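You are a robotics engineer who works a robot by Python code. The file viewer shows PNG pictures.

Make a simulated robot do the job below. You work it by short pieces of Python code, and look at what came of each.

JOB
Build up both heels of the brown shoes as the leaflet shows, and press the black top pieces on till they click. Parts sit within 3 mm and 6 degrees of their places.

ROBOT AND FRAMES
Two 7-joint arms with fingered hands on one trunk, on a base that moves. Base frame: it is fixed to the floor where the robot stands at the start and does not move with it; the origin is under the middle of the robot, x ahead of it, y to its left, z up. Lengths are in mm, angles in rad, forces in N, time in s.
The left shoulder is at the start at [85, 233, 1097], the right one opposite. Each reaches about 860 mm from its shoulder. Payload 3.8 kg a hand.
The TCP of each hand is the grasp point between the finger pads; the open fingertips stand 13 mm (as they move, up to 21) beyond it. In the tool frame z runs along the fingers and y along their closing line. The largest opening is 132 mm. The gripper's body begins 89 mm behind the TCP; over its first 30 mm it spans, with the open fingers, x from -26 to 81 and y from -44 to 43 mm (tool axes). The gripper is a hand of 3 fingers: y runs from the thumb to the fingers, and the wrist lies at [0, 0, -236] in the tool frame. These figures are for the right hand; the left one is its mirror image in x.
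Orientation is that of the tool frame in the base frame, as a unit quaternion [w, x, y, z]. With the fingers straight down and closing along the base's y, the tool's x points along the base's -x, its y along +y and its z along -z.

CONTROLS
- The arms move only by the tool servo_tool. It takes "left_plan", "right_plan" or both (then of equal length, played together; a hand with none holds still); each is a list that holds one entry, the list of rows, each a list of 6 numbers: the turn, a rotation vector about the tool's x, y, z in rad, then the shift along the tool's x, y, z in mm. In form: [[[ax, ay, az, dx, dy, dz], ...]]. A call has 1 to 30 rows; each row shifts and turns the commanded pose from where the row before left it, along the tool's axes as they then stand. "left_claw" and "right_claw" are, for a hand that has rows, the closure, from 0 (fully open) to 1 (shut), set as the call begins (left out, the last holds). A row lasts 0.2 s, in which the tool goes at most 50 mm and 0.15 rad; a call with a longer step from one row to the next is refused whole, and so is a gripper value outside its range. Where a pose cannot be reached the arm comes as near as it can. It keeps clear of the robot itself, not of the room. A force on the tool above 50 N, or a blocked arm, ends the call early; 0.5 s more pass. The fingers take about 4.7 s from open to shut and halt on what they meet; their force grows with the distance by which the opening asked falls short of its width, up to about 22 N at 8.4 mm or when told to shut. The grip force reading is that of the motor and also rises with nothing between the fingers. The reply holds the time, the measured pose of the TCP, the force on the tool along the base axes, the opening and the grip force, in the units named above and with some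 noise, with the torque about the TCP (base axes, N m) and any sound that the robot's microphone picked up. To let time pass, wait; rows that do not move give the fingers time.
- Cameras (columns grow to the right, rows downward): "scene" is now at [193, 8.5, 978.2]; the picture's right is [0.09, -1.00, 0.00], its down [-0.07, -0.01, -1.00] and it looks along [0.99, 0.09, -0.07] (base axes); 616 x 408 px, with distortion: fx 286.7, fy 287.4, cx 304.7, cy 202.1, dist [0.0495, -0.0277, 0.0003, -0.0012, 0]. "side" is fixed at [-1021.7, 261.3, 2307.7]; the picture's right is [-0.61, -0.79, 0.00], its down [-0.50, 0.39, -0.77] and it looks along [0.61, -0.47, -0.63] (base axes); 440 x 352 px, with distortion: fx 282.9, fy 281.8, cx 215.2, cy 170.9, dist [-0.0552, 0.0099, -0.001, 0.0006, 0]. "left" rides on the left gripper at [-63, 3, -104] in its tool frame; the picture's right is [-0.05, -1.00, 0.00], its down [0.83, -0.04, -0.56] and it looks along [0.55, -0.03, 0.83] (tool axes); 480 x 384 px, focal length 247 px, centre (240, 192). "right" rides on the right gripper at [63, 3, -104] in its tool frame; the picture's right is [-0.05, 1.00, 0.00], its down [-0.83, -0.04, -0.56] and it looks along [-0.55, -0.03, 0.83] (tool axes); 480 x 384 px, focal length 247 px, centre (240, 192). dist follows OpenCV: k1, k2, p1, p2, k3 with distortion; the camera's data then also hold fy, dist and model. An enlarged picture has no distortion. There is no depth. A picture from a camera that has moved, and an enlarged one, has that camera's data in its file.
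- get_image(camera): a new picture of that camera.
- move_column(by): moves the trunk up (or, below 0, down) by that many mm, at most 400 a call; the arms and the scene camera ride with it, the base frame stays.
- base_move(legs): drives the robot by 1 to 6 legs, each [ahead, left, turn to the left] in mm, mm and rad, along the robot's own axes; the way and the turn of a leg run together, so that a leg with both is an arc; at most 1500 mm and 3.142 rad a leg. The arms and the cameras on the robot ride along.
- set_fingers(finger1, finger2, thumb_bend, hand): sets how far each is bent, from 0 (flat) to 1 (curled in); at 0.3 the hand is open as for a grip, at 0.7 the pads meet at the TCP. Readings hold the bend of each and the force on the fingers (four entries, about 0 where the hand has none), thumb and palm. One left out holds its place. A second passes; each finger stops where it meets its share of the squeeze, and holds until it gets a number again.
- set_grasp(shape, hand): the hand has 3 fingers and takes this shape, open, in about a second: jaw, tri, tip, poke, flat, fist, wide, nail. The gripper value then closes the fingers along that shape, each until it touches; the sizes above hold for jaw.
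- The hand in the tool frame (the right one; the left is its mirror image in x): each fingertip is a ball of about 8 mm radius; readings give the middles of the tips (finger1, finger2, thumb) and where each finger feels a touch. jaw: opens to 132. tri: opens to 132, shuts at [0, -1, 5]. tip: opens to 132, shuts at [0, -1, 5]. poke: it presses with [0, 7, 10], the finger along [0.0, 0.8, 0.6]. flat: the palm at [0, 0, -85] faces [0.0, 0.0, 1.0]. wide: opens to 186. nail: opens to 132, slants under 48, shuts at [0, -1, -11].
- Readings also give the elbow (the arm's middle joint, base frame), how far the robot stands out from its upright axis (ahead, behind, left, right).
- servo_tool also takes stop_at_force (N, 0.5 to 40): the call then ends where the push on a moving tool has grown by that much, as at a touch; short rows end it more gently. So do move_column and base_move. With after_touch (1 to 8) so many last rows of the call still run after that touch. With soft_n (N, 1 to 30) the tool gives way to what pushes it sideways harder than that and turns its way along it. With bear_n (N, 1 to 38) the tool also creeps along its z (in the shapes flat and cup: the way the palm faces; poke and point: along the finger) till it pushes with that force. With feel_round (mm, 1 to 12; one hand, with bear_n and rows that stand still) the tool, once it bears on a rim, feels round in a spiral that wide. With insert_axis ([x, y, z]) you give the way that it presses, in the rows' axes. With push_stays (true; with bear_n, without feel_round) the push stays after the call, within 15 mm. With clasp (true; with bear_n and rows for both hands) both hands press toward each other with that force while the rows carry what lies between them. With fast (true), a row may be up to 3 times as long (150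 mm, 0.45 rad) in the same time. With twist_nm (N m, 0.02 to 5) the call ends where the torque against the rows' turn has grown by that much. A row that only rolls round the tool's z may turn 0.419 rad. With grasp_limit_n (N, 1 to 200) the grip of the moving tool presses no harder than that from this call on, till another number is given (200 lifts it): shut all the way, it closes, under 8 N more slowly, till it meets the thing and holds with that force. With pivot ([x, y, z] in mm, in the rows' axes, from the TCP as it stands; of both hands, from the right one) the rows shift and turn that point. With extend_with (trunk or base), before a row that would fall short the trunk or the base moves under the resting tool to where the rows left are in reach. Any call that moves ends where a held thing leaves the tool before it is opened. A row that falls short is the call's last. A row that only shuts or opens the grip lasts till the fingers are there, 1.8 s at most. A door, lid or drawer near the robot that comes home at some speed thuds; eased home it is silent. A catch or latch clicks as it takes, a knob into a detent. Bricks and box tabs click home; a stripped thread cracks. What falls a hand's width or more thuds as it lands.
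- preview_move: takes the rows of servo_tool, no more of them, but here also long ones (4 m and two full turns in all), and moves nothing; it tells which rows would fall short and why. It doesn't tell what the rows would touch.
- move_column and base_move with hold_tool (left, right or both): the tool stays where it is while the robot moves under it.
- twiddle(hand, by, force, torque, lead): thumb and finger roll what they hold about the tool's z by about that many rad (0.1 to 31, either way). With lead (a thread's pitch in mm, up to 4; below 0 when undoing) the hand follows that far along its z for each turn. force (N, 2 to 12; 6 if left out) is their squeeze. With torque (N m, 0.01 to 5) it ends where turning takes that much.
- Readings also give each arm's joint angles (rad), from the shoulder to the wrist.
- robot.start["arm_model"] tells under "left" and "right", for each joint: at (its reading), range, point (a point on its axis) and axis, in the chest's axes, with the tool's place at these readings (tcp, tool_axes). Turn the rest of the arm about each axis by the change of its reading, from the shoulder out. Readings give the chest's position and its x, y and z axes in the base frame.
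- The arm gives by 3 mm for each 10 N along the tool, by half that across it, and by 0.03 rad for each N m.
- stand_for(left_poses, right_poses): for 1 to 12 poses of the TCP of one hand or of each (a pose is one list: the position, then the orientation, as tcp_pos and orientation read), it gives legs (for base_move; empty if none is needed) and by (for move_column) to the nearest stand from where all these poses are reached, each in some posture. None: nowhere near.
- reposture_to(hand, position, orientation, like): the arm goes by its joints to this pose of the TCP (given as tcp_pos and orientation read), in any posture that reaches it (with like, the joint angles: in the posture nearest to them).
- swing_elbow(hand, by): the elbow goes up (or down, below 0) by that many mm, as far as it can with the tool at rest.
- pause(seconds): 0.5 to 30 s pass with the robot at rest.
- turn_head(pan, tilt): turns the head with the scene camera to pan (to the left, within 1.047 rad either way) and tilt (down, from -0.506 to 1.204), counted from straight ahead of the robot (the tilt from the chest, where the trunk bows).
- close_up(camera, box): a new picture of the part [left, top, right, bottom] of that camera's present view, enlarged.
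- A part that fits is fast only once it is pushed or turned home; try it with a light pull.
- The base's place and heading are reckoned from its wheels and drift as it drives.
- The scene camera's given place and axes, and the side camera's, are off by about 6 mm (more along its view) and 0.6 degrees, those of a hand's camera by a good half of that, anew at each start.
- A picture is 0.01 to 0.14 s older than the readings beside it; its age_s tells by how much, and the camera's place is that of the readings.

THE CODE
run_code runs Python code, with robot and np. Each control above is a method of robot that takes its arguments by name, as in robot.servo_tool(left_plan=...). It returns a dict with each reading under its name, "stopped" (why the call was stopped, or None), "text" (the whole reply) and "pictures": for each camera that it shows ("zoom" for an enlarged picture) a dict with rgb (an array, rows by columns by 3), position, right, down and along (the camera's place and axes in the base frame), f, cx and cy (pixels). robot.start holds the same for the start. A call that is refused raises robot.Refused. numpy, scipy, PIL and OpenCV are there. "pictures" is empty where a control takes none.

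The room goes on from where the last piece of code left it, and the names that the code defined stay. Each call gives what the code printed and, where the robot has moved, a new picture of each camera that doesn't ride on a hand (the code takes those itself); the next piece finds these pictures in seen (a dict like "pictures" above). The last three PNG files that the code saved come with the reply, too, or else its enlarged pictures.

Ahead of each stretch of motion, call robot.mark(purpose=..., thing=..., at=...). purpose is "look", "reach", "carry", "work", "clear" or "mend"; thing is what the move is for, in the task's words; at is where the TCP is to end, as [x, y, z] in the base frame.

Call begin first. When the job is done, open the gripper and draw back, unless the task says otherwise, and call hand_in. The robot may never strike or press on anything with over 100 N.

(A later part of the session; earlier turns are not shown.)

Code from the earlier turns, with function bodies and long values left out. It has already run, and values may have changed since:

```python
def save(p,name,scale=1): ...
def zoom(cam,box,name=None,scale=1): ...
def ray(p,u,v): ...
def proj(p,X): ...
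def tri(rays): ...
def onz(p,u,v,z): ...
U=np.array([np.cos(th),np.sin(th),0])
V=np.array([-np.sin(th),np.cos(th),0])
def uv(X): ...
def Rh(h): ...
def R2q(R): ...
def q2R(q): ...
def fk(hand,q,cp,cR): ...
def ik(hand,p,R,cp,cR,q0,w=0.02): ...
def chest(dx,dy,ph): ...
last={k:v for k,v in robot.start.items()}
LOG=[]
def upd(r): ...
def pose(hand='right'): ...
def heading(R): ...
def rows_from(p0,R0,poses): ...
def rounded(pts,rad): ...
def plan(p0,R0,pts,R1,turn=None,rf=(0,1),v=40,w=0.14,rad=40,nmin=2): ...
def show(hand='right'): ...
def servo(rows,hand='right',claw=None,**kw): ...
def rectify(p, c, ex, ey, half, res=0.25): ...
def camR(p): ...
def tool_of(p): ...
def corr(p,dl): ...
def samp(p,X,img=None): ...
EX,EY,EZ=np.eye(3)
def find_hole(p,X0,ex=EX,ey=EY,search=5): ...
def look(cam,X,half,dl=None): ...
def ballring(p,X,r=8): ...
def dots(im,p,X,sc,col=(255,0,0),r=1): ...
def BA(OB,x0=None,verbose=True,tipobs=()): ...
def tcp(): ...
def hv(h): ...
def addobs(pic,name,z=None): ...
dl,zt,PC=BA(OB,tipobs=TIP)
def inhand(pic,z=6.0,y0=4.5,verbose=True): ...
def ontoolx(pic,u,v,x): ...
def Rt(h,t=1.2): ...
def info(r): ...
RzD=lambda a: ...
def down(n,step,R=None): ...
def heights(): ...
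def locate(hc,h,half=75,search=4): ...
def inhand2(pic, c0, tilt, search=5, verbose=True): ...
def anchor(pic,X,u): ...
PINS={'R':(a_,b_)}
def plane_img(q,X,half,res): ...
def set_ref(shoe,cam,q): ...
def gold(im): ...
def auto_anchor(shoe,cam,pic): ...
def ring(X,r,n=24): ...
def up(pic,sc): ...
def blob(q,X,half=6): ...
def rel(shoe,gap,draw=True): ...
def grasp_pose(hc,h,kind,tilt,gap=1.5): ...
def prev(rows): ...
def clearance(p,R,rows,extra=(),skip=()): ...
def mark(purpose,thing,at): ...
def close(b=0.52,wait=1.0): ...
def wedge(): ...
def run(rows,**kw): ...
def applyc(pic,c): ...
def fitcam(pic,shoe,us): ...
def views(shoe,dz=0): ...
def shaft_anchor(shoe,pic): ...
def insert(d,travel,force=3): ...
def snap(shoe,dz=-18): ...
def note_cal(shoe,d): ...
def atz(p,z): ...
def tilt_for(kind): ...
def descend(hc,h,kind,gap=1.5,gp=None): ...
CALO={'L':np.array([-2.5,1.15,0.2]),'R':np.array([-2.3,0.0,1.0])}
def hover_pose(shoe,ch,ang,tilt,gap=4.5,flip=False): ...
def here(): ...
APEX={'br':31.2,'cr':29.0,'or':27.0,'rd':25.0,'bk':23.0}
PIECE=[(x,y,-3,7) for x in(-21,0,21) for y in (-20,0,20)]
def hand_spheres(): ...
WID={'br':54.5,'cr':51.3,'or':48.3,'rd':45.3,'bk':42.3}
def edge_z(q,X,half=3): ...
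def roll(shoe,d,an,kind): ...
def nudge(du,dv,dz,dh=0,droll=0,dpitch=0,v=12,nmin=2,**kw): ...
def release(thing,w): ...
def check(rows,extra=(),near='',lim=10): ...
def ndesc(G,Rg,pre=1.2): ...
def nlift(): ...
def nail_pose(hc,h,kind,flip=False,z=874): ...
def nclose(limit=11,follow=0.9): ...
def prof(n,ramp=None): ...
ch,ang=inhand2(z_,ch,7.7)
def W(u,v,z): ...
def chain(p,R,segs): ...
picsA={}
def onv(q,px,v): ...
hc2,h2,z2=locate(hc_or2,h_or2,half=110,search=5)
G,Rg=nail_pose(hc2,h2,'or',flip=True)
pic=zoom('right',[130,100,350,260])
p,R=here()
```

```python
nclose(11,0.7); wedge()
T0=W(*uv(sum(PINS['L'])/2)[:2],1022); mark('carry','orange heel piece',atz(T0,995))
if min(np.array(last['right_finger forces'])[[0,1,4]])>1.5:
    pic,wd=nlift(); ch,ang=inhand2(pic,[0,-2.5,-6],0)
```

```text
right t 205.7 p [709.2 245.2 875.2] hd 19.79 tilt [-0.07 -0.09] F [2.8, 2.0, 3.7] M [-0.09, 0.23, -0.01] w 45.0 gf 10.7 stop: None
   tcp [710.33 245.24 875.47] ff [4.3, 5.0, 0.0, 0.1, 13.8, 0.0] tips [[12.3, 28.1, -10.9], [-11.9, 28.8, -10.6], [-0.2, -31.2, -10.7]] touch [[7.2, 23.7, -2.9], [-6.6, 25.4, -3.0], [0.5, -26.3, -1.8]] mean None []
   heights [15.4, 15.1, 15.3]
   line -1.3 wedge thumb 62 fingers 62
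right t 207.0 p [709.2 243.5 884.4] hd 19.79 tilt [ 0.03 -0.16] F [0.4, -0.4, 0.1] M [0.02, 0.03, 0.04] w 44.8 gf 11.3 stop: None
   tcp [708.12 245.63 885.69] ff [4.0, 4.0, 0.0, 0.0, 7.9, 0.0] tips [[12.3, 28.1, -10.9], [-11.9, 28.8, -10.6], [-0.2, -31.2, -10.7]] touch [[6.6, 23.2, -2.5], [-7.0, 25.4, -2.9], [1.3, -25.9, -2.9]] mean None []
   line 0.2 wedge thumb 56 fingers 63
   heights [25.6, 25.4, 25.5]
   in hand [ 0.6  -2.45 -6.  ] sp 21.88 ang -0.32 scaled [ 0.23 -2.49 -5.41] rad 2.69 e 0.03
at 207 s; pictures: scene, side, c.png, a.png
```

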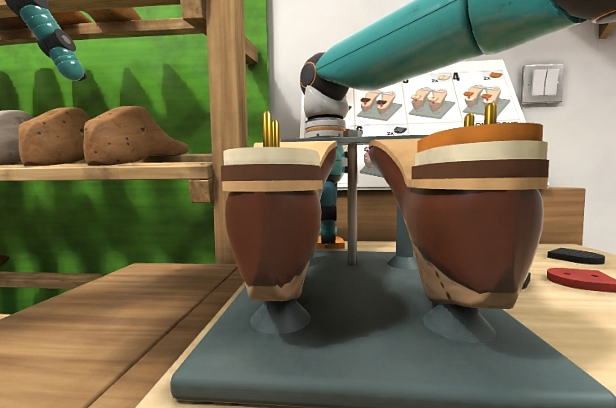

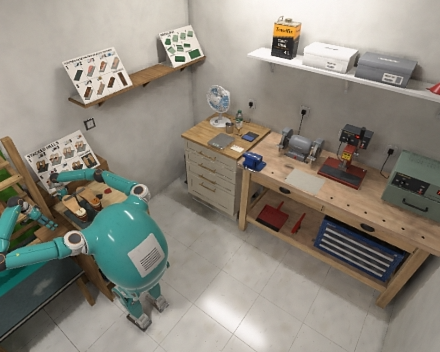

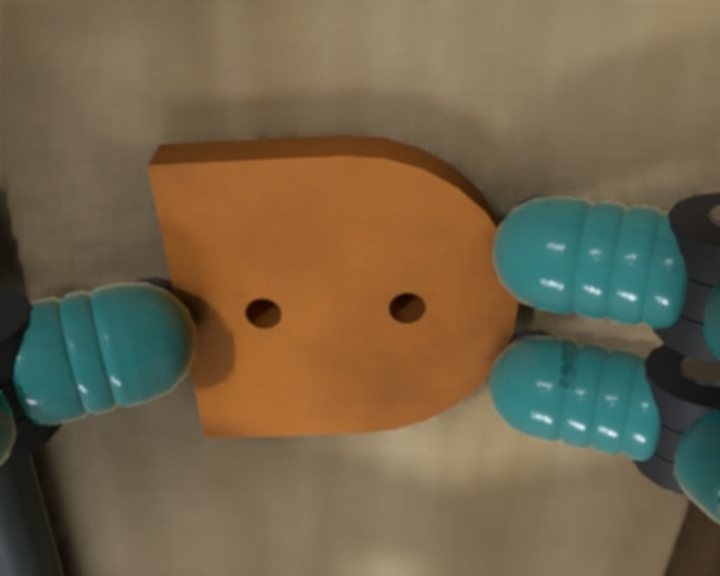

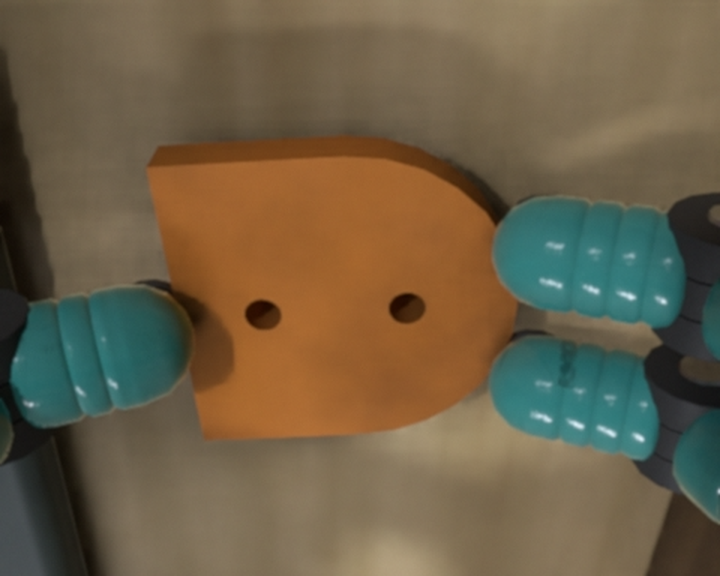

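```python
CALF={'R':np.array([-1.4,-2.2,0.6]),'L':np.array([-1.4,-2.1,0.4])}
def hover_pose(shoe,ch,ang,tilt,gap=4.5,flip=False):
    Rg=Rt(14.7-ang+(180 if flip else 0),tilt); e=(CALF if flip else CALO)[shoe]
    return sum(PINS[shoe])/2+e[0]*U+e[1]*V+[0,0,gap+8+e[2]]-Rg@ch,Rg
T,Rg=hover_pose('L',ch,ang,0,6,True); print(uv(T),heading(Rg))
p,R=here(); B=W(712,26,1056); RB=Rh(32)
rows1=plan(p,R,[W(743,32,915),W(742,26,990),W(738,26,1045),B],RB,v=24,rad=25,rf=(0.7,1)); check(rows1,PIECE,lim=4)
rows2=plan(B,RB,[W(600,45,1062),T+[0,0,30],T],Rg,turn=(heading(Rg)-32)%360,v=24,w=0.147,rad=25,rf=(0,0.97))
print(len(rows2),prev(rows1+rows2),clearance(B,RB,rows2,PIECE))
print(uv(np.array(last['left_tcp_pos'])))
```

```text
[ 480.78   71.39 1023.07] -164.98356038344258
11 every row is in reach
right fingertips at the last pose, as now bent (base frame): [[698.0, 238.0, 1067.0], [711.0, 218.0, 1067.0], [653.0, 196.0, 1067.0]] {'Rfore': (20, 5, (0, -64, -51)), 'Lfore': (14, 3, (0, -64, -51)), 'bar': (25, 5, (0, -64, -51)), 'stand': (8, 0, (0, -54, -18)), 'back': (22, 0, (-12, 61, -53)), 'leaf': (13, 1, (-12, 61, -53)), 'leaf2': (19, 4, (-12, 61, -53)), 'Ltoe': (11, 3, (0, -64, -51)), 'Rtoe': (20, 4, (0, -64, -51))}
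23 every row is in reach
right fingertips at the last pose, as now bent (base frame): [[421.0, 177.0, 1035.0], [414.0, 200.0, 1035.0], [476.0, 204.0, 1035.0]] {'Lheel': (34, 22, (0, -36, -7)), 'Lstack': (-1, 22, (-21, -20, -3)), 'Rfore': (34, 3, (0, -36, -7)), 'Lfore': (22, 22, (0, -54, -18)), 'bar': (22, 4, (21, -20, -3))}
[ 482.39  264.48 1077.6 ]
at 207 s; pictures: scene, side
```

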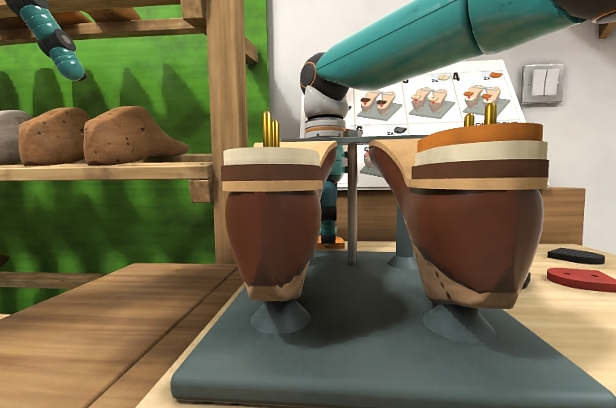

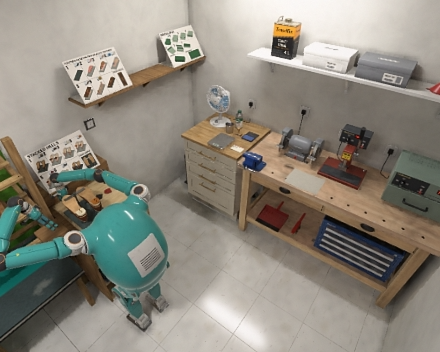

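```python
r=servo(rows1); info(r)
assert r['stopped'] is None
r=servo(rows2); info(r); wedge()
pic=zoom('right',[130,100,350,260],'a.png',1.5); ch,ang=inhand2(pic,ch,0)
d,an=rel('L',6); print(last['right_joint angles'])
```

```text
right t 209.5 p [ 679.9  212.9 1055.5] hd 32.10 tilt [0.06 0.1 ] F [0.6, 0.0, 0.1] M [0.01, -0.03, 0.02] w 44.8 gf 11.0 stop: None
   tcp [ 681.5   214.35 1056.  ] ff [3.9, 3.9, 0.0, 0.1, 7.9, 0.1] tips [[12.3, 28.1, -10.9], [-11.9, 28.8, -10.6], [-0.2, -31.2, -10.7]] touch [[6.8, 24.0, -3.0], [-7.0, 24.7, -2.9], [0.8, -25.8, -3.1]] mean None []
right t 214.4 p [ 444.1  196.2 1023.5] hd -165.21 tilt [-0.07 -0.09] F [-0.2, -0.7, 0.8] M [0.0, 0.0, 0.01] w 44.8 gf 11.4 stop: None
   tcp [ 446.2   195.87 1024.69] ff [4.0, 4.0, 0.1, 0.1, 7.9, 0.0] tips [[12.3, 28.1, -10.9], [-11.9, 28.8, -10.6], [-0.2, -31.2, -10.7]] touch [[6.8, 24.5, -3.8], [-7.1, 25.4, -3.2], [1.2, -26.2, -3.3]] mean None []
   line -0.2 wedge thumb 56 fingers 64
   in hand [ 0.17 -2.53 -5.41] sp 22.02 ang -0.32 scaled [ 0.22 -2.52 -5.49] rad 2.68 e 0.15
   anchor scene shift -0.05 -0.40 score 0.70 0.97
   shaft shift [1.23 1.28]
   hole rel [ 0.01 -0.72  7.27] r 2.82 2.88 e 0.07 0.07
   hole rel [-0.09 -0.8   7.03] r 2.81 2.88 e 0.13 0.07
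   REL [-0.04 -0.76  7.15] yaw -0.21 pitch -0.62
[2.274, 0.644, -1.122, 1.84, 1.943, -1.733, -1.367]
at 214 s; pictures: scene, side, a.png, b.png, c.png
```

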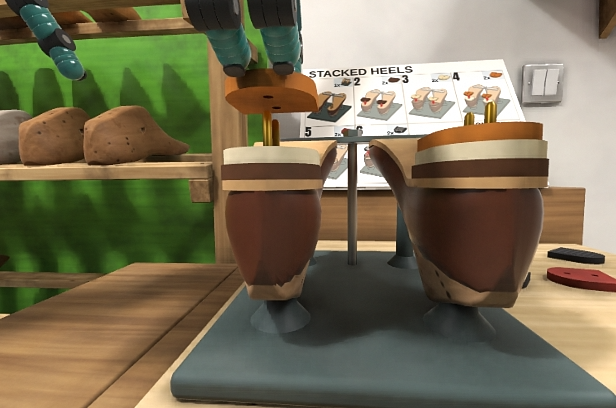

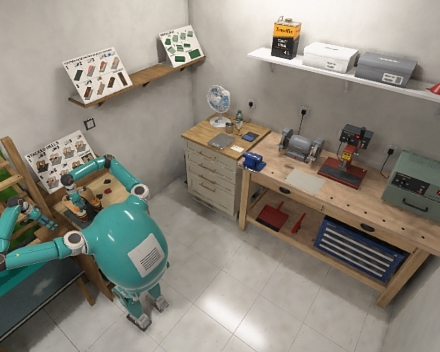

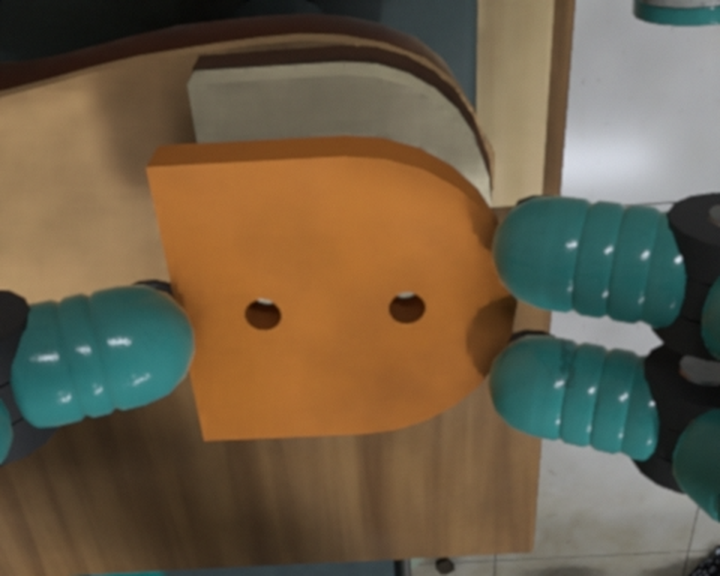

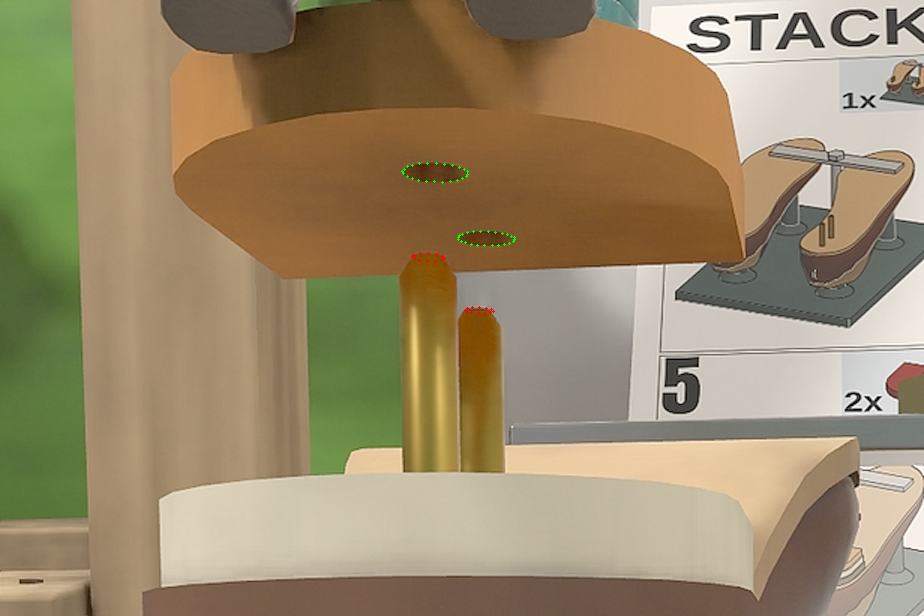

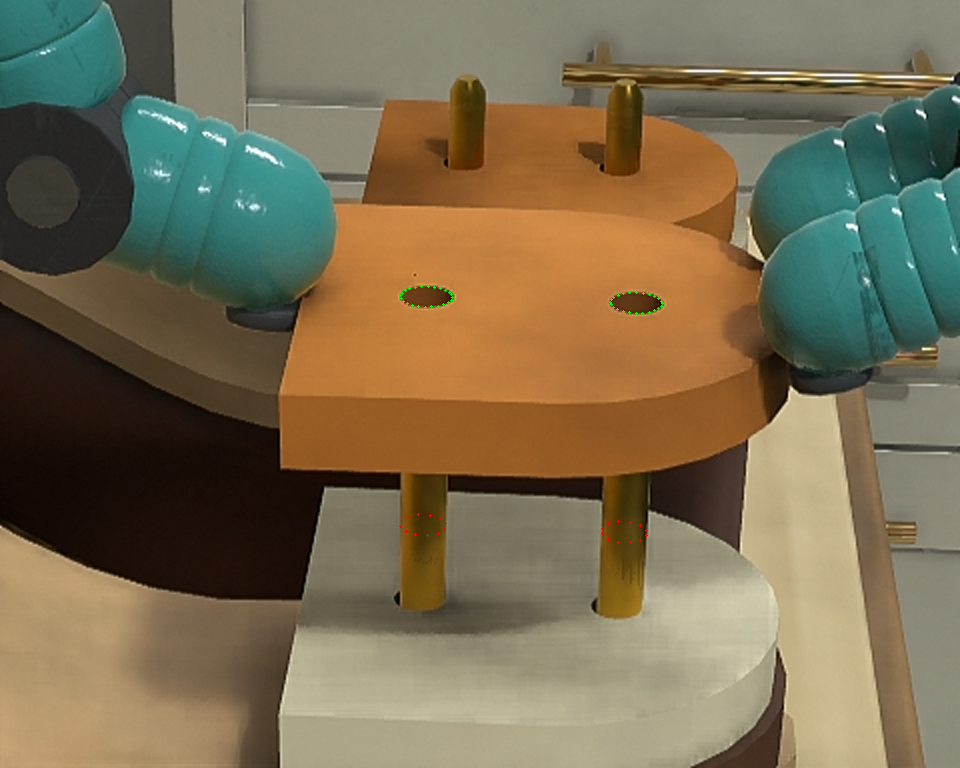

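```python
def insert(d,travel,force=3):
    p,R=tcp(); a=max(1.5,d[2]-1.0); rest=travel+d[2]-a-4.5-4; n=max(1,int(np.ceil(rest/3.2)))
    if a>3: first=[[0,0,0]+[float(x) for x in R.T@(-d[0]*U-d[1]*V-a*0.55*EZ)]]+down(1,a*0.45)
    else: first=[[0,0,0]+[float(x) for x in R.T@(-d[0]*U-d[1]*V-a*EZ)]]
    r=servo(first+down(3,1.5)+(down(n,rest/n) if rest>0.5 else [])+down(4,1.3),stop_at_force=force); info(r); print('   moved',uv(tcp()[0]-p),'of',travel+d[2])
CALF['L']=CALF['L']-np.array([d[0],d[1],d[2]-6])*0.7
insert(d,21); snap('L')
```

```text
right t 217.9 p [444.7 195.8 997.1] hd -164.73 tilt [-0.16 -0.02] F [0.0, 0.8, 0.6] M [0.0, -0.04, 0.05] w 40.8 gf 11.0 stop: stopped in row 14 (right hand): the force on the tool changed by as much as was asked; the commanded pose now lies on the row's line, as far along as the tool got
   tcp [444.67 197.77 996.63] ff [4.6, 3.8, 0.1, 0.0, 8.5, 0.1] tips [[12.3, 28.1, -10.9], [-11.6, 28.3, -9.8], [0.0, -31.7, -11.7]] touch [[7.1, 23.9, -3.1], [-6.9, 25.5, -3.1], [1.0, -25.7, -2.7]] mean None ["stopped in row 14 (right hand): the force on the tool changed by as much as was asked; the commanded pose now lies on the row's line, as far along as the tool got"]
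   moved [ -0.97   2.23 -28.07] of 28.153638649334766
at 218 s; pictures: scene, side, b.png, c.png
```

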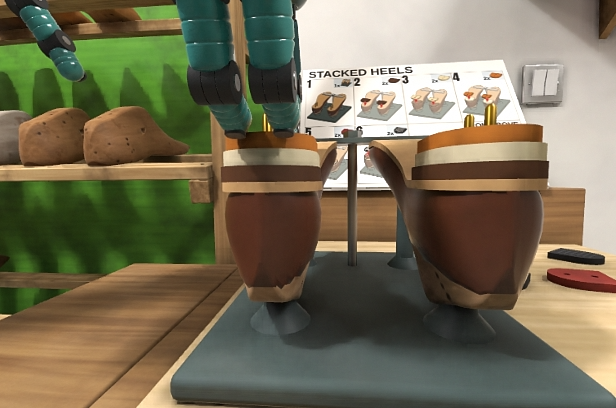

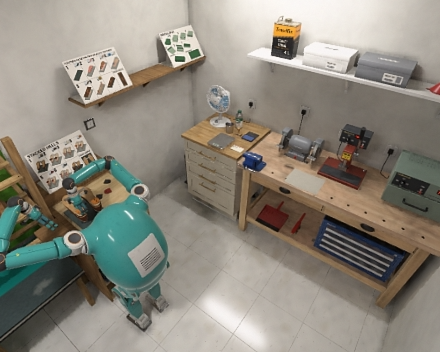

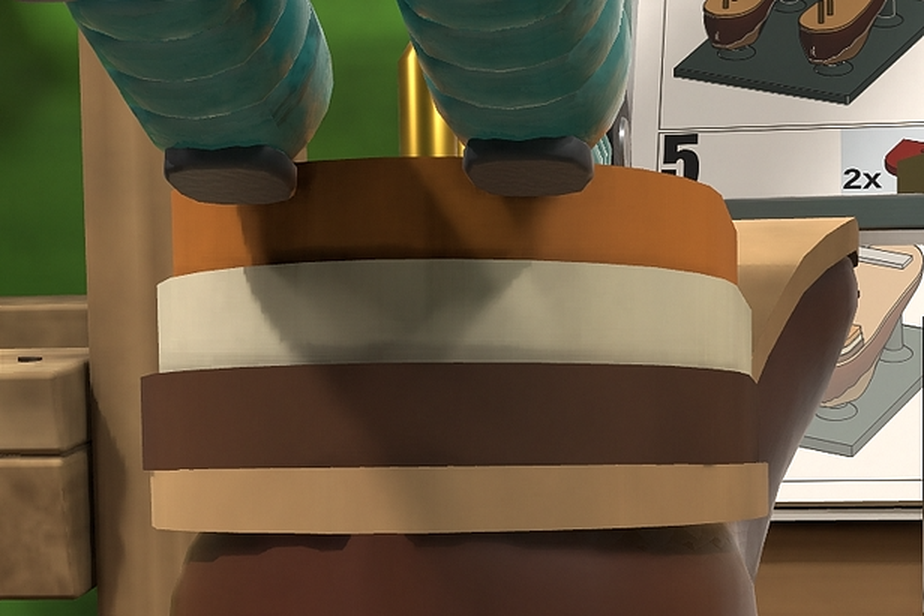

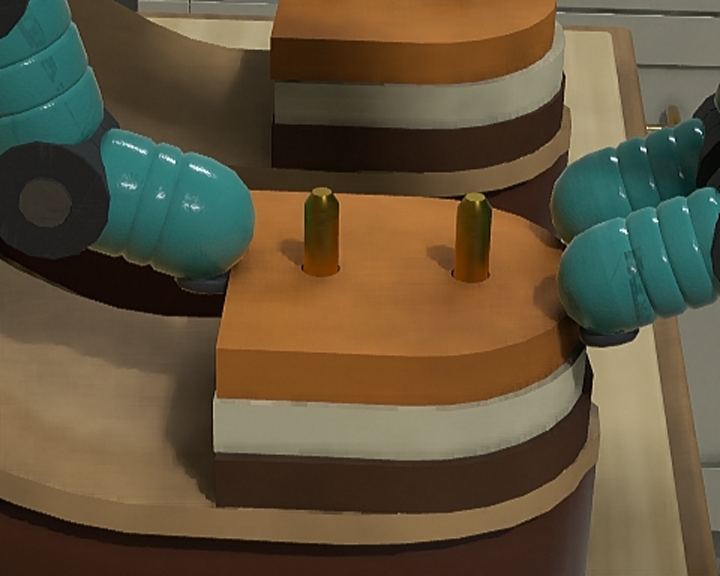

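```python
q=corr(picsA['rd1'],dl)
f,_,_=find_hole(q,onz(q,228,219,881.4),search=0); r_,_,_=find_hole(q,onz(q,238,160,881.4),search=0); hc=(f+r_)/2; h=np.degrees(np.arctan2(*(f-r_)[1::-1])); print(hc,h,np.linalg.norm(f-r_),PC['rd1'])
loc=lambda X:np.array([(X-hc)@hv(h),(X-hc)@hv(h+90)]).round(1)
print('bk1 corner',[loc(onz(q,*px,881.4)) for px in [(214,58),(170,41),(260,0)]],[onz(q,*px,881.4).round(1) for px in [(214,58),(170,41),(260,0)]])
print('rd1 pts',[loc(onz(q,*px,881.4)) for px in [(131,244),(315,261),(243,115)]])
rd1=(hc,h)
q=corr(picsA['rd2'],dl)
f,_,_=find_hole(q,onz(q,272,212,881.4),search=0); r_,_,_=find_hole(q,onz(q,200,161,881.4),search=0); hc=(f+r_)/2; h=np.degrees(np.arctan2(*(f-r_)[1::-1])); print(hc,h,np.linalg.norm(f-r_),PC['rd2'],uv(hc))
print('rd2 pts',[loc(onz(q,*px,881.4)) for px in [(384,177),(245,301),(153,122)]])
rd2=(hc,h)
q=corr(picsA['bk2'],dl)
a,b=[onz(q,*px,881.4) for px in [(258,113),(354,187)]]; print(a,b,np.linalg.norm(a-b),np.degrees(np.arctan2(*(a-b)[1::-1]))-90)
```

```text
[661.45 -33.17 881.4 ] -90.72827910307414 21.96882018940657 [663.72 -34.16 -90.69]
bk1 corner [array([-44.5,  -9. ]), array([-48.1, -19.3]), array([-64.3,  -0.7])] [array([653. ,  11.4, 881.4]), array([642.8,  15.2, 881.4]), array([661.6,  31.1, 881.4])]
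rd1 pts [array([ 23.6, -23.1]), array([23.6, 23.1]), array([-26.9,  -0.6])]
[748.51  92.72 881.4 ] -28.377934840997476 21.98292456660386 [750.66  91.71 -28.65] [ 746.45 -108.07  881.4 ]
rd2 pts [array([23.8, 23.1]), array([ 23.6, -22.8]), array([-26. ,   1.3])]
[764.47 -41.23 881.4 ] [798.93 -68.53 881.4 ] 43.965230456082935 51.60113387618631
at 218 s; pictures: none, as the robot has not moved
```

```python
APEX['rd']=26.0; APEX['bk']=24.5; WID['rd']=46; WID['bk']=43.3
def grip_pose(hc,h,kind,flip,off=0.6,z=875.4):
    ap=APEX[kind]-(2.4 if flip else 0); c=hc+(23.7-ap)/2*hv(h); hh=h+(180 if flip else 0); c=c+off*hv(hh); c[2]=z; return c,Rh(hh)
release('orange heel piece',54.5)
G,Rg=grip_pose(*rd1,'rd',True,0.2); print(uv(G))
p,R=here()
rows=plan(p,R,[atz(p,1052),W(500,-130,1052),G+[0,0,80],G+[0,0,18]],Rg,rad=30,rf=(0.08,0.92)); check(rows,near='L')
mark('reach','red heel piece',G)
r=servo(rows); info(r)
hc2,h2,z2=locate(*rd1,half=110,search=6); save(z2,'a.png',1.5); snap('L')
```

```text
right t 219.7 p [ 443.6  197.5 1014.9] hd -164.79 tilt [-0.16 -0.02] F [0.8, -0.6, -0.1] M [-0.01, 0.0, -0.02] w 54.0 gf 0.0 stop: None
   tcp [ 445.13  197.11 1015.72] ff [0.0, 0.1, 0.0, 0.0, 0.1, 0.1] tips [[12.3, 35.4, -6.8], [-12.1, 35.1, -5.8], [0.6, -35.7, -8.7]] touch None mean None []
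[ 629.29 -206.39  875.4 ]
19 every row is in reach
right fingertips at the last pose, as now bent (base frame): [[650.0, 1.0, 899.0], [674.0, 0.0, 898.0], [660.0, -70.0, 900.0]] {'Lheel': (30, 0, (0, -36, -7)), 'Rstack': (28, 8, (-12, 35, -6)), 'Lstack': (-1, 0, (0, -36, -7)), 'Rfore': (23, 11, (-12, 52, -20)), 'Lfore': (19, 0, (0, -54, -18))}
right t 224.0 p [661.4 -34.2 892.2] hd 89.08 tilt [0.12 0.11] F [0.3, 0.2, 0.2] M [-0.01, 0.03, -0.01] w 53.9 gf 0.0 stop: None
   tcp [661.51 -33.22 892.52] ff [0.0, 0.1, 0.0, 0.0, 0.0, 0.1] tips [[12.3, 35.4, -6.8], [-12.1, 35.1, -5.8], [0.8, -37.0, -7.6]] touch None mean None []
   piece [662.64 -33.72 881.4 ] sp 21.95 hd -90.74 r 2.70 2.69 e 0.03 0.03
at 224 s; pictures: scene, side, a.png, b.png, c.png
```

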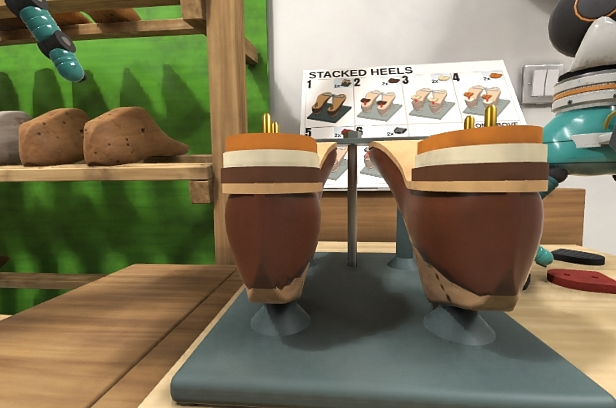

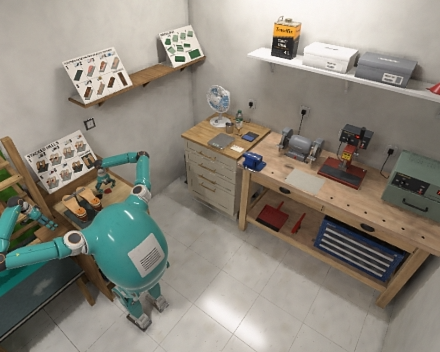

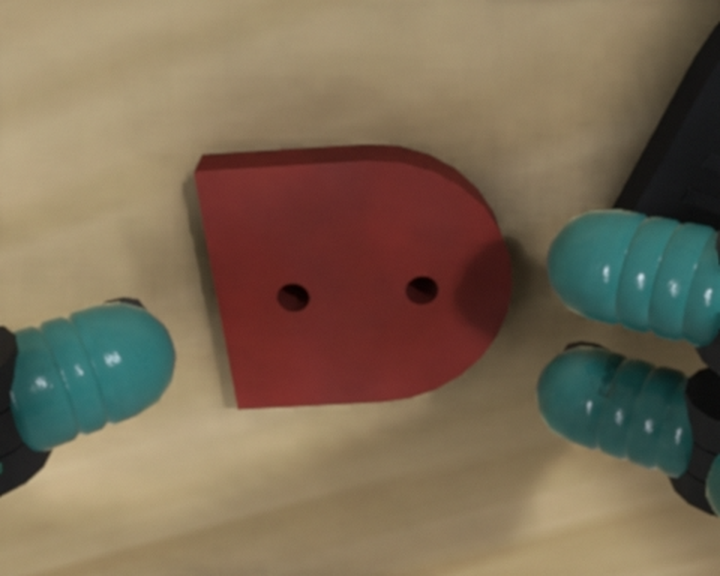

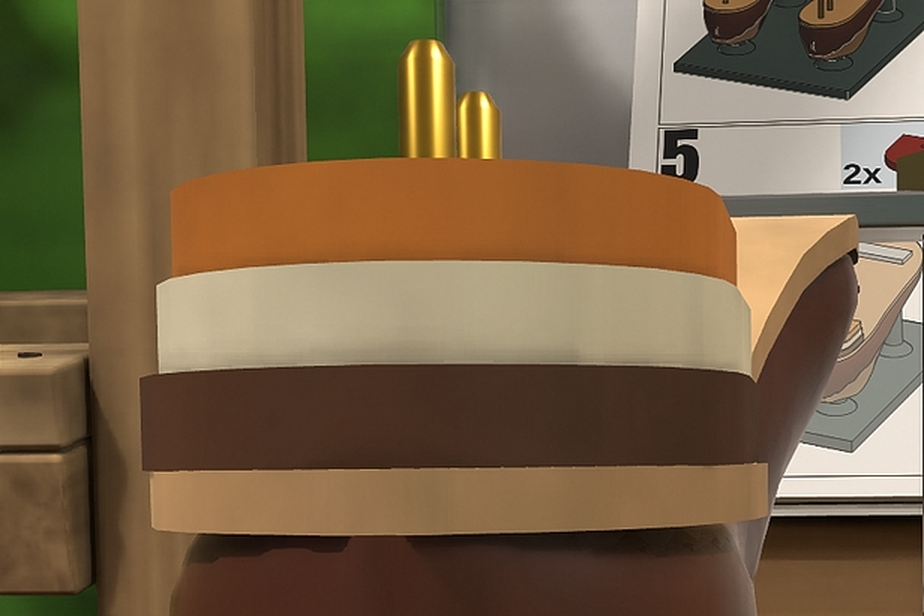

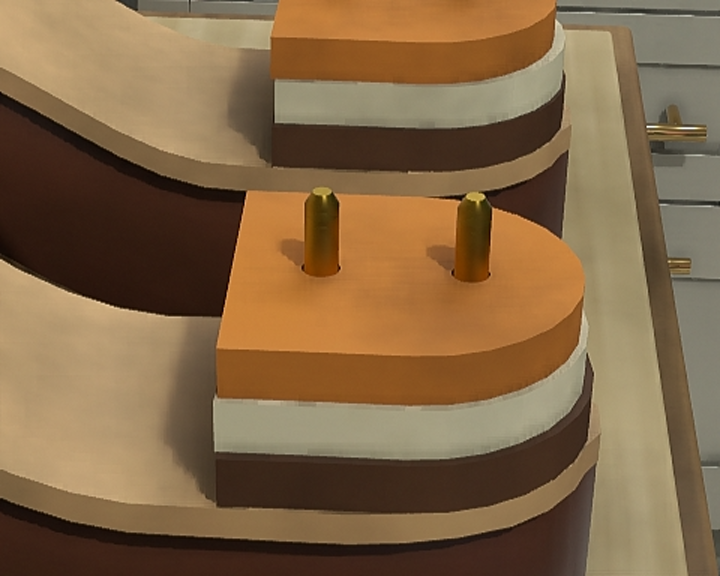

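```python
def lower(G,Rg,**kw):
    p,R=here()
    r=servo(plan(p,R,[G+[0,0,10],G],Rg,v=3.6,rad=4),stop_at_force=2.5,**kw); info(r); print('   heights',heights()); return r
G,Rg=grip_pose(hc2,h2,'rd',True,0.6,z=875.3); mark('reach','red heel piece',G)
r=lower(G,Rg,claw=1-51/132)
pic=zoom('right',[130,100,350,260],'b.png',1.5); c_,a_=inhand2(pic,[0,-0.6,-5.8],0)
```

```text
right t 225.7 p [662.6 -32.9 874.8] hd 89.20 tilt [ 0.23 -0.23] F [-0.3, 1.1, 0.5] M [0.0, 0.02, 0.0] w 50.6 gf 0.1 stop: None
   tcp [662.9  -35.02 875.19] ff [0.0, 0.0, 0.0, 0.0, 0.1, 0.1] tips [[12.1, 34.5, -9.4], [-11.8, 34.0, -9.2], [-0.2, -34.1, -9.7]] touch None mean None []
   heights [13.5, 13.4, 14.1]
   in hand [-0.3  -1.25 -5.8 ] sp 21.94 ang -0.12 scaled [-0.47 -1.27 -5.52] rad 2.71 e 0.03
at 226 s; pictures: scene, side, b.png
```

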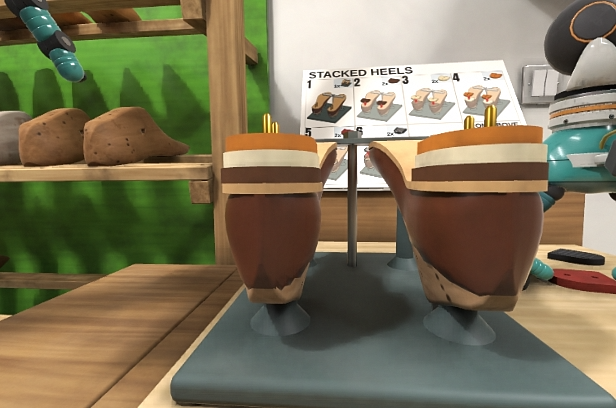

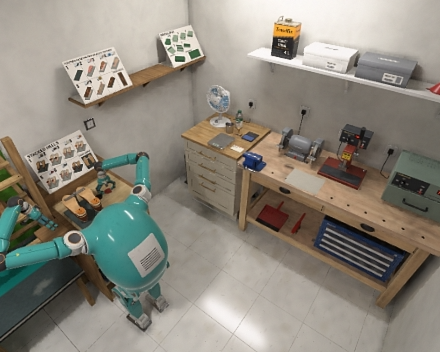

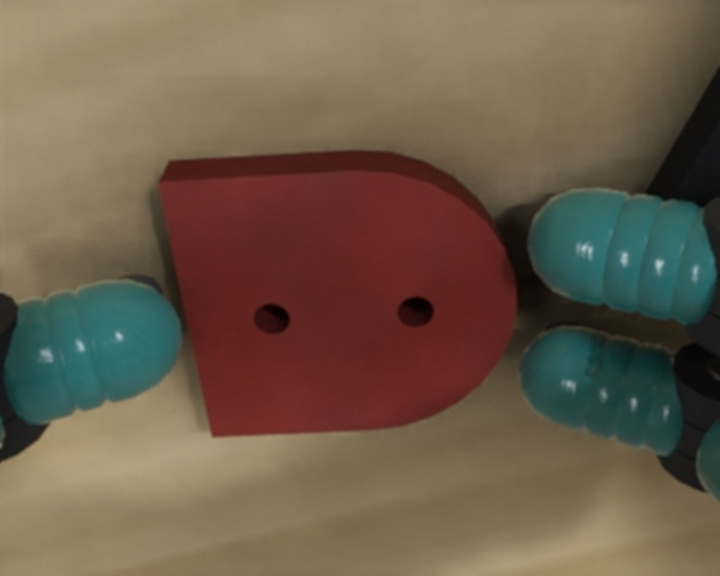

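```python
nclose(11,0.25); wedge()
mark('carry','red heel piece',atz(sum(PINS['L'])/2,1004))
if min(np.array(last['right_finger forces'])[[0,1,4]])>1.5:
    pic,wd=nlift(); ch,ang=inhand2(pic,[0,-2,-6],0)
    pb1=zoom('right',[240,30,460,206],'b.png',1.5)
    T,Rg=hover_pose('L',ch,ang,0,6,True); p,R=here()
    rows=plan(p,R,[p+[0,0,40],W(510,-160,1052),T+[0,0,30],T],Rg,v=28,w=0.14,rad=30,rf=(0.1,0.9)); check(rows,PIECE,near='L')
```

```text
right t 227.1 p [662.6 -33.  875.3] hd 89.08 tilt [ 0.23 -0.23] F [-0.1, 0.3, 0.7] M [-0.04, 0.02, 0.02] w 40.6 gf 11.0 stop: None
   tcp [662.93 -35.13 875.71] ff [5.2, 6.0, 0.1, 0.1, 11.4, 0.0] tips [[12.0, 28.6, -11.3], [-11.7, 30.2, -9.6], [-0.4, -29.1, -10.6]] touch [[7.5, 25.2, -2.1], [-7.2, 26.3, -2.3], [1.1, -24.2, -3.3]] mean None []
   heights [16.0, 14.4, 15.5]
   line 1.3 wedge thumb 55 fingers 67
right t 228.5 p [661.8 -33.3 885.4] hd 89.20 tilt [ 0.23 -0.23] F [-0.2, 0.3, -0.4] M [-0.01, 0.03, 0.02] w 40.6 gf 11.2 stop: None
   tcp [662.   -33.91 886.28] ff [5.3, 5.8, 0.0, 0.0, 11.1, 0.0] tips [[12.0, 28.6, -11.3], [-11.7, 30.2, -9.6], [-0.4, -29.1, -10.6]] touch [[7.0, 25.0, -2.5], [-7.1, 26.0, -2.1], [0.8, -23.8, -3.0]] mean None []
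   line 0.8 wedge thumb 54 fingers 65
   heights [26.5, 24.9, 26.1]
   in hand [ 0.14  0.22 -6.  ] sp 21.88 ang -0.32 scaled [-0.23  0.2  -5.42] rad 2.69 e 0.06
20 every row is in reach
right fingertips at the last pose, as now bent (base frame): [[423.0, 177.0, 1033.0], [416.0, 200.0, 1033.0], [476.0, 204.0, 1034.0]] {'Lheel': (33, 19, (0, -36, -7)), 'Rstack': (28, 11, (-12, 35, -6)), 'Lstack': (-2, 19, (-21, -20, -3)), 'Lfore': (19, 19, (0, -54, -18))}
at 229 s; pictures: scene, side, c.png, a.png, b.png
```

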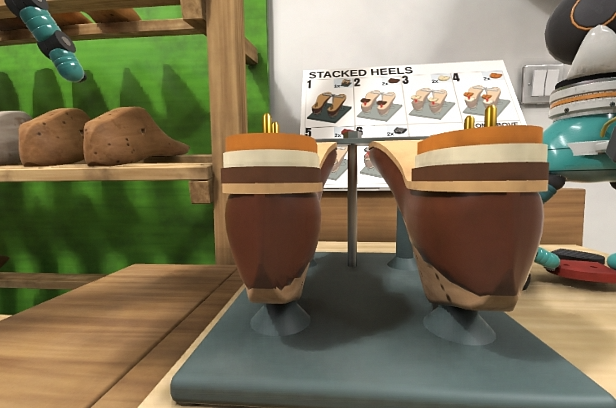

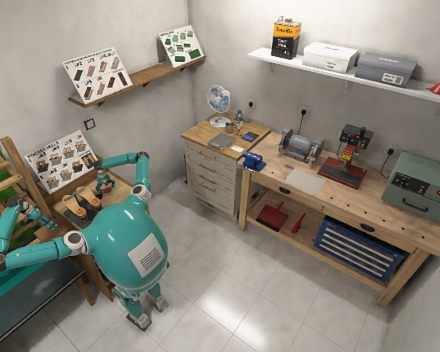

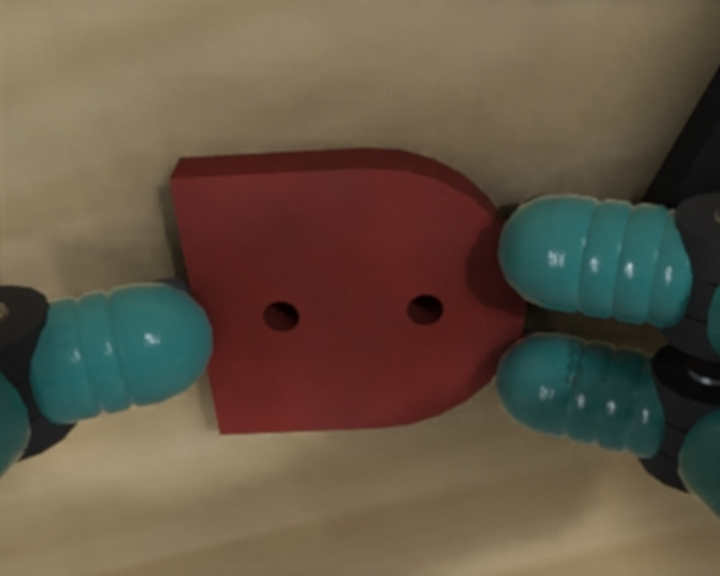

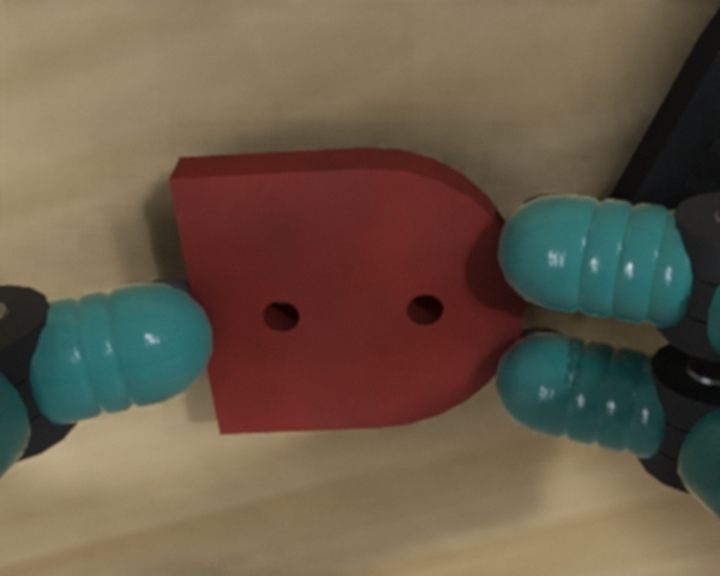

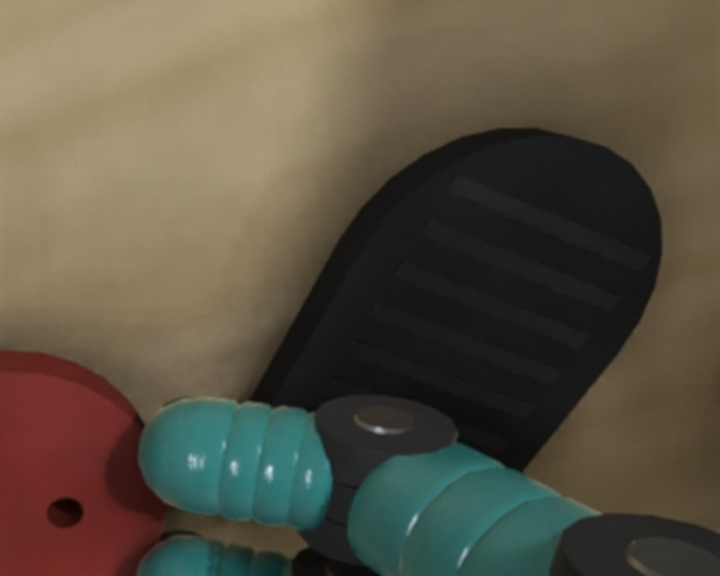

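```python
r=servo(rows); info(r); wedge()
pic=zoom('right',[130,100,350,260],'a.png',1.5); ch,ang=inhand2(pic,ch,0)
ZSH=-8
d,an=rel('L',6)
```

```text
right t 233.0 p [ 447.4  195.8 1023.6] hd -164.79 tilt [-0.43  0.19] F [-0.4, -0.1, -0.4] M [0.0, -0.02, 0.0] w 40.8 gf 11.2 stop: None
   tcp [ 448.11  196.62 1023.33] ff [5.5, 5.9, 0.0, 0.0, 10.9, 0.1] tips [[12.0, 28.6, -11.3], [-11.7, 30.2, -9.6], [-0.4, -29.1, -10.6]] touch [[6.7, 24.6, -3.0], [-6.9, 26.0, -2.9], [0.4, -24.1, -2.5]] mean None []
   line -0.5 wedge thumb 59 fingers 61
   in hand [-0.26  0.2  -5.42] sp 21.98 ang -0.42 scaled [-0.31  0.2  -5.33] rad 2.68 e 0.10
   anchor scene shift -0.05 -0.45 score 0.76 0.97
   shaft shift [1.18 1.48]
   hole rel [ 0.74 -0.63  6.43] r 2.81 2.86 e 0.30 0.06
   hole rel [ 0.63 -0.76  6.1 ] r 2.91 2.83 e 0.40 0.07
   REL [ 0.69 -0.69  6.26] yaw -0.33 pitch -0.87
at 233 s; pictures: scene, side, a.png, b.png, c.png
```

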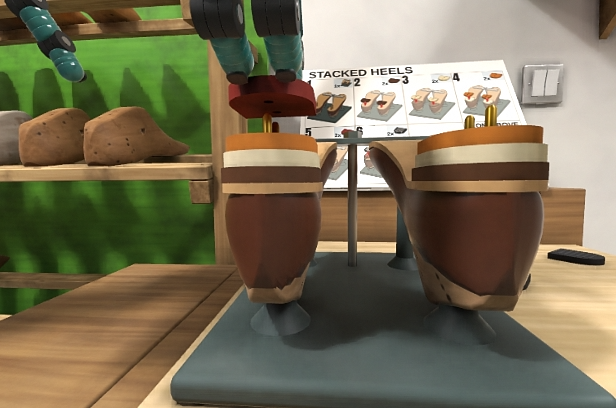

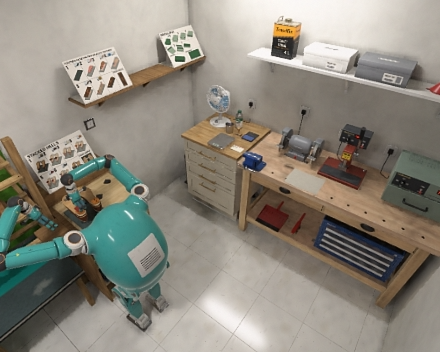

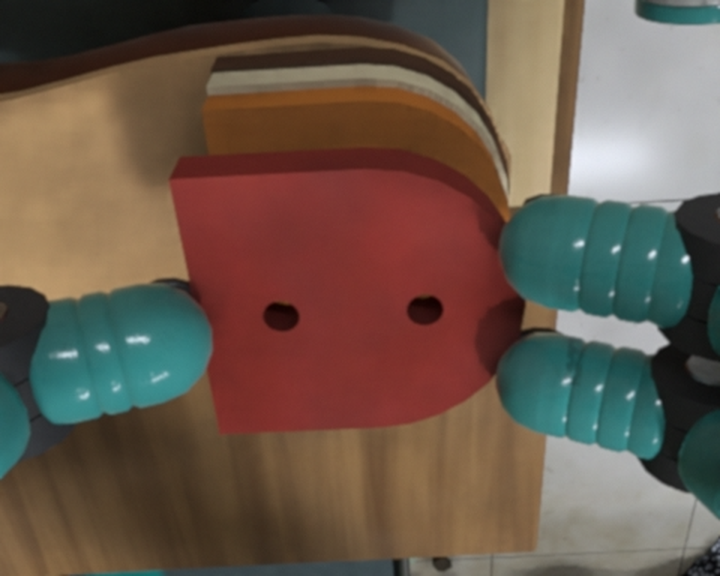

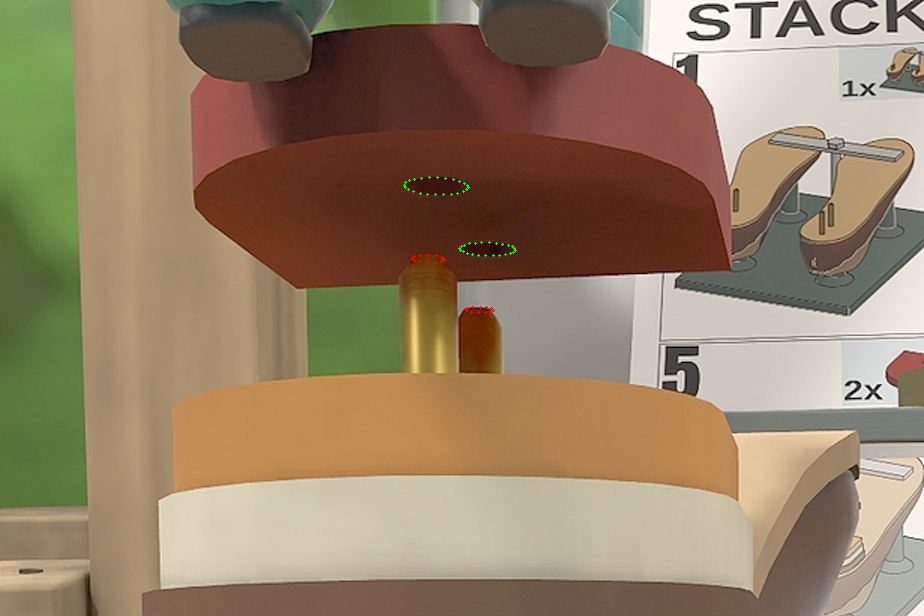

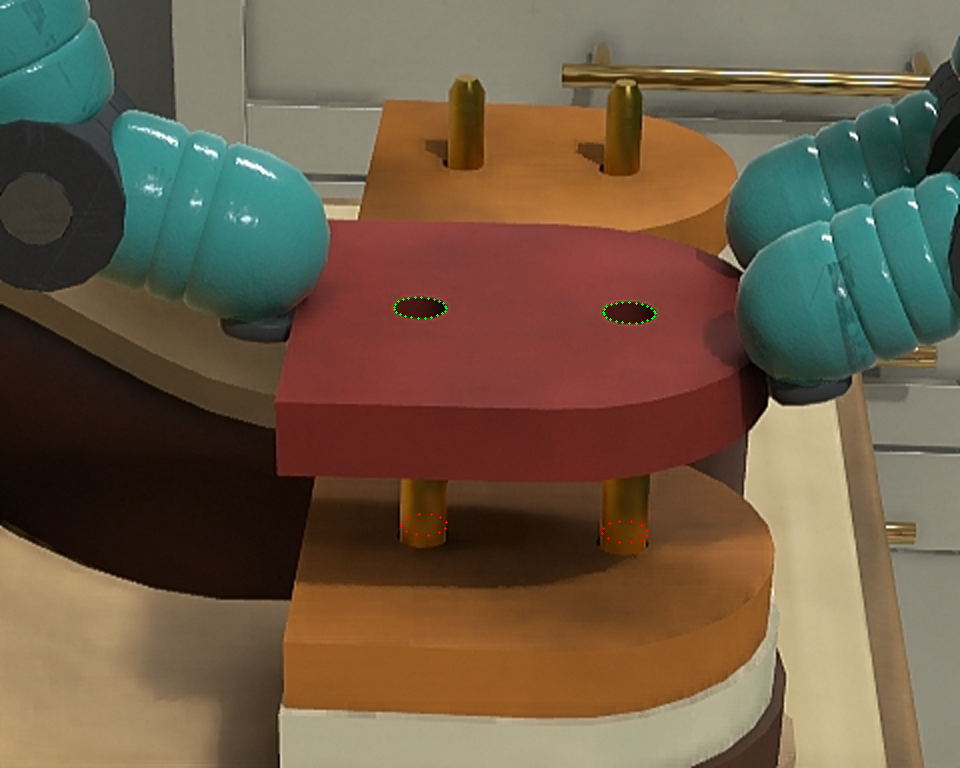

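```python
REDCAL=dict(pic=pic,ch=ch.copy(),ang=ang,views=views('L',3),d=d.copy(),an=an)
CALF['L']=CALF['L']-np.array([d[0],d[1],d[2]-6])*0.6
insert(d,13); snap('L',-10)
```

```text
right t 236.0 p [ 446.2  196.2 1004.4] hd -164.79 tilt [-0.36  0.28] F [-0.3, 0.3, 1.2] M [-0.03, 0.01, 0.03] w 41.0 gf 11.3 stop: stopped in row 11 (right hand): the force on the tool changed by as much as was asked; the commanded pose now lies on the row's line, as far along as the tool got
   tcp [ 447.57  196.58 1004.88] ff [5.4, 6.3, 0.0, 0.0, 11.6, 0.0] tips [[12.0, 28.6, -11.3], [-11.7, 30.2, -9.6], [-0.4, -29.1, -10.6]] touch [[7.9, 26.2, -2.2], [-7.6, 25.5, -1.8], [1.3, -22.9, -3.1]] mean None ["stopped in row 11 (right hand): the force on the tool changed by as much as was asked; the commanded pose now lies on the row's line, as far along as the tool got"]
   moved [ -0.54   0.11 -18.45] of 19.26286931979348
at 236 s; pictures: scene, side, b.png, c.png
```

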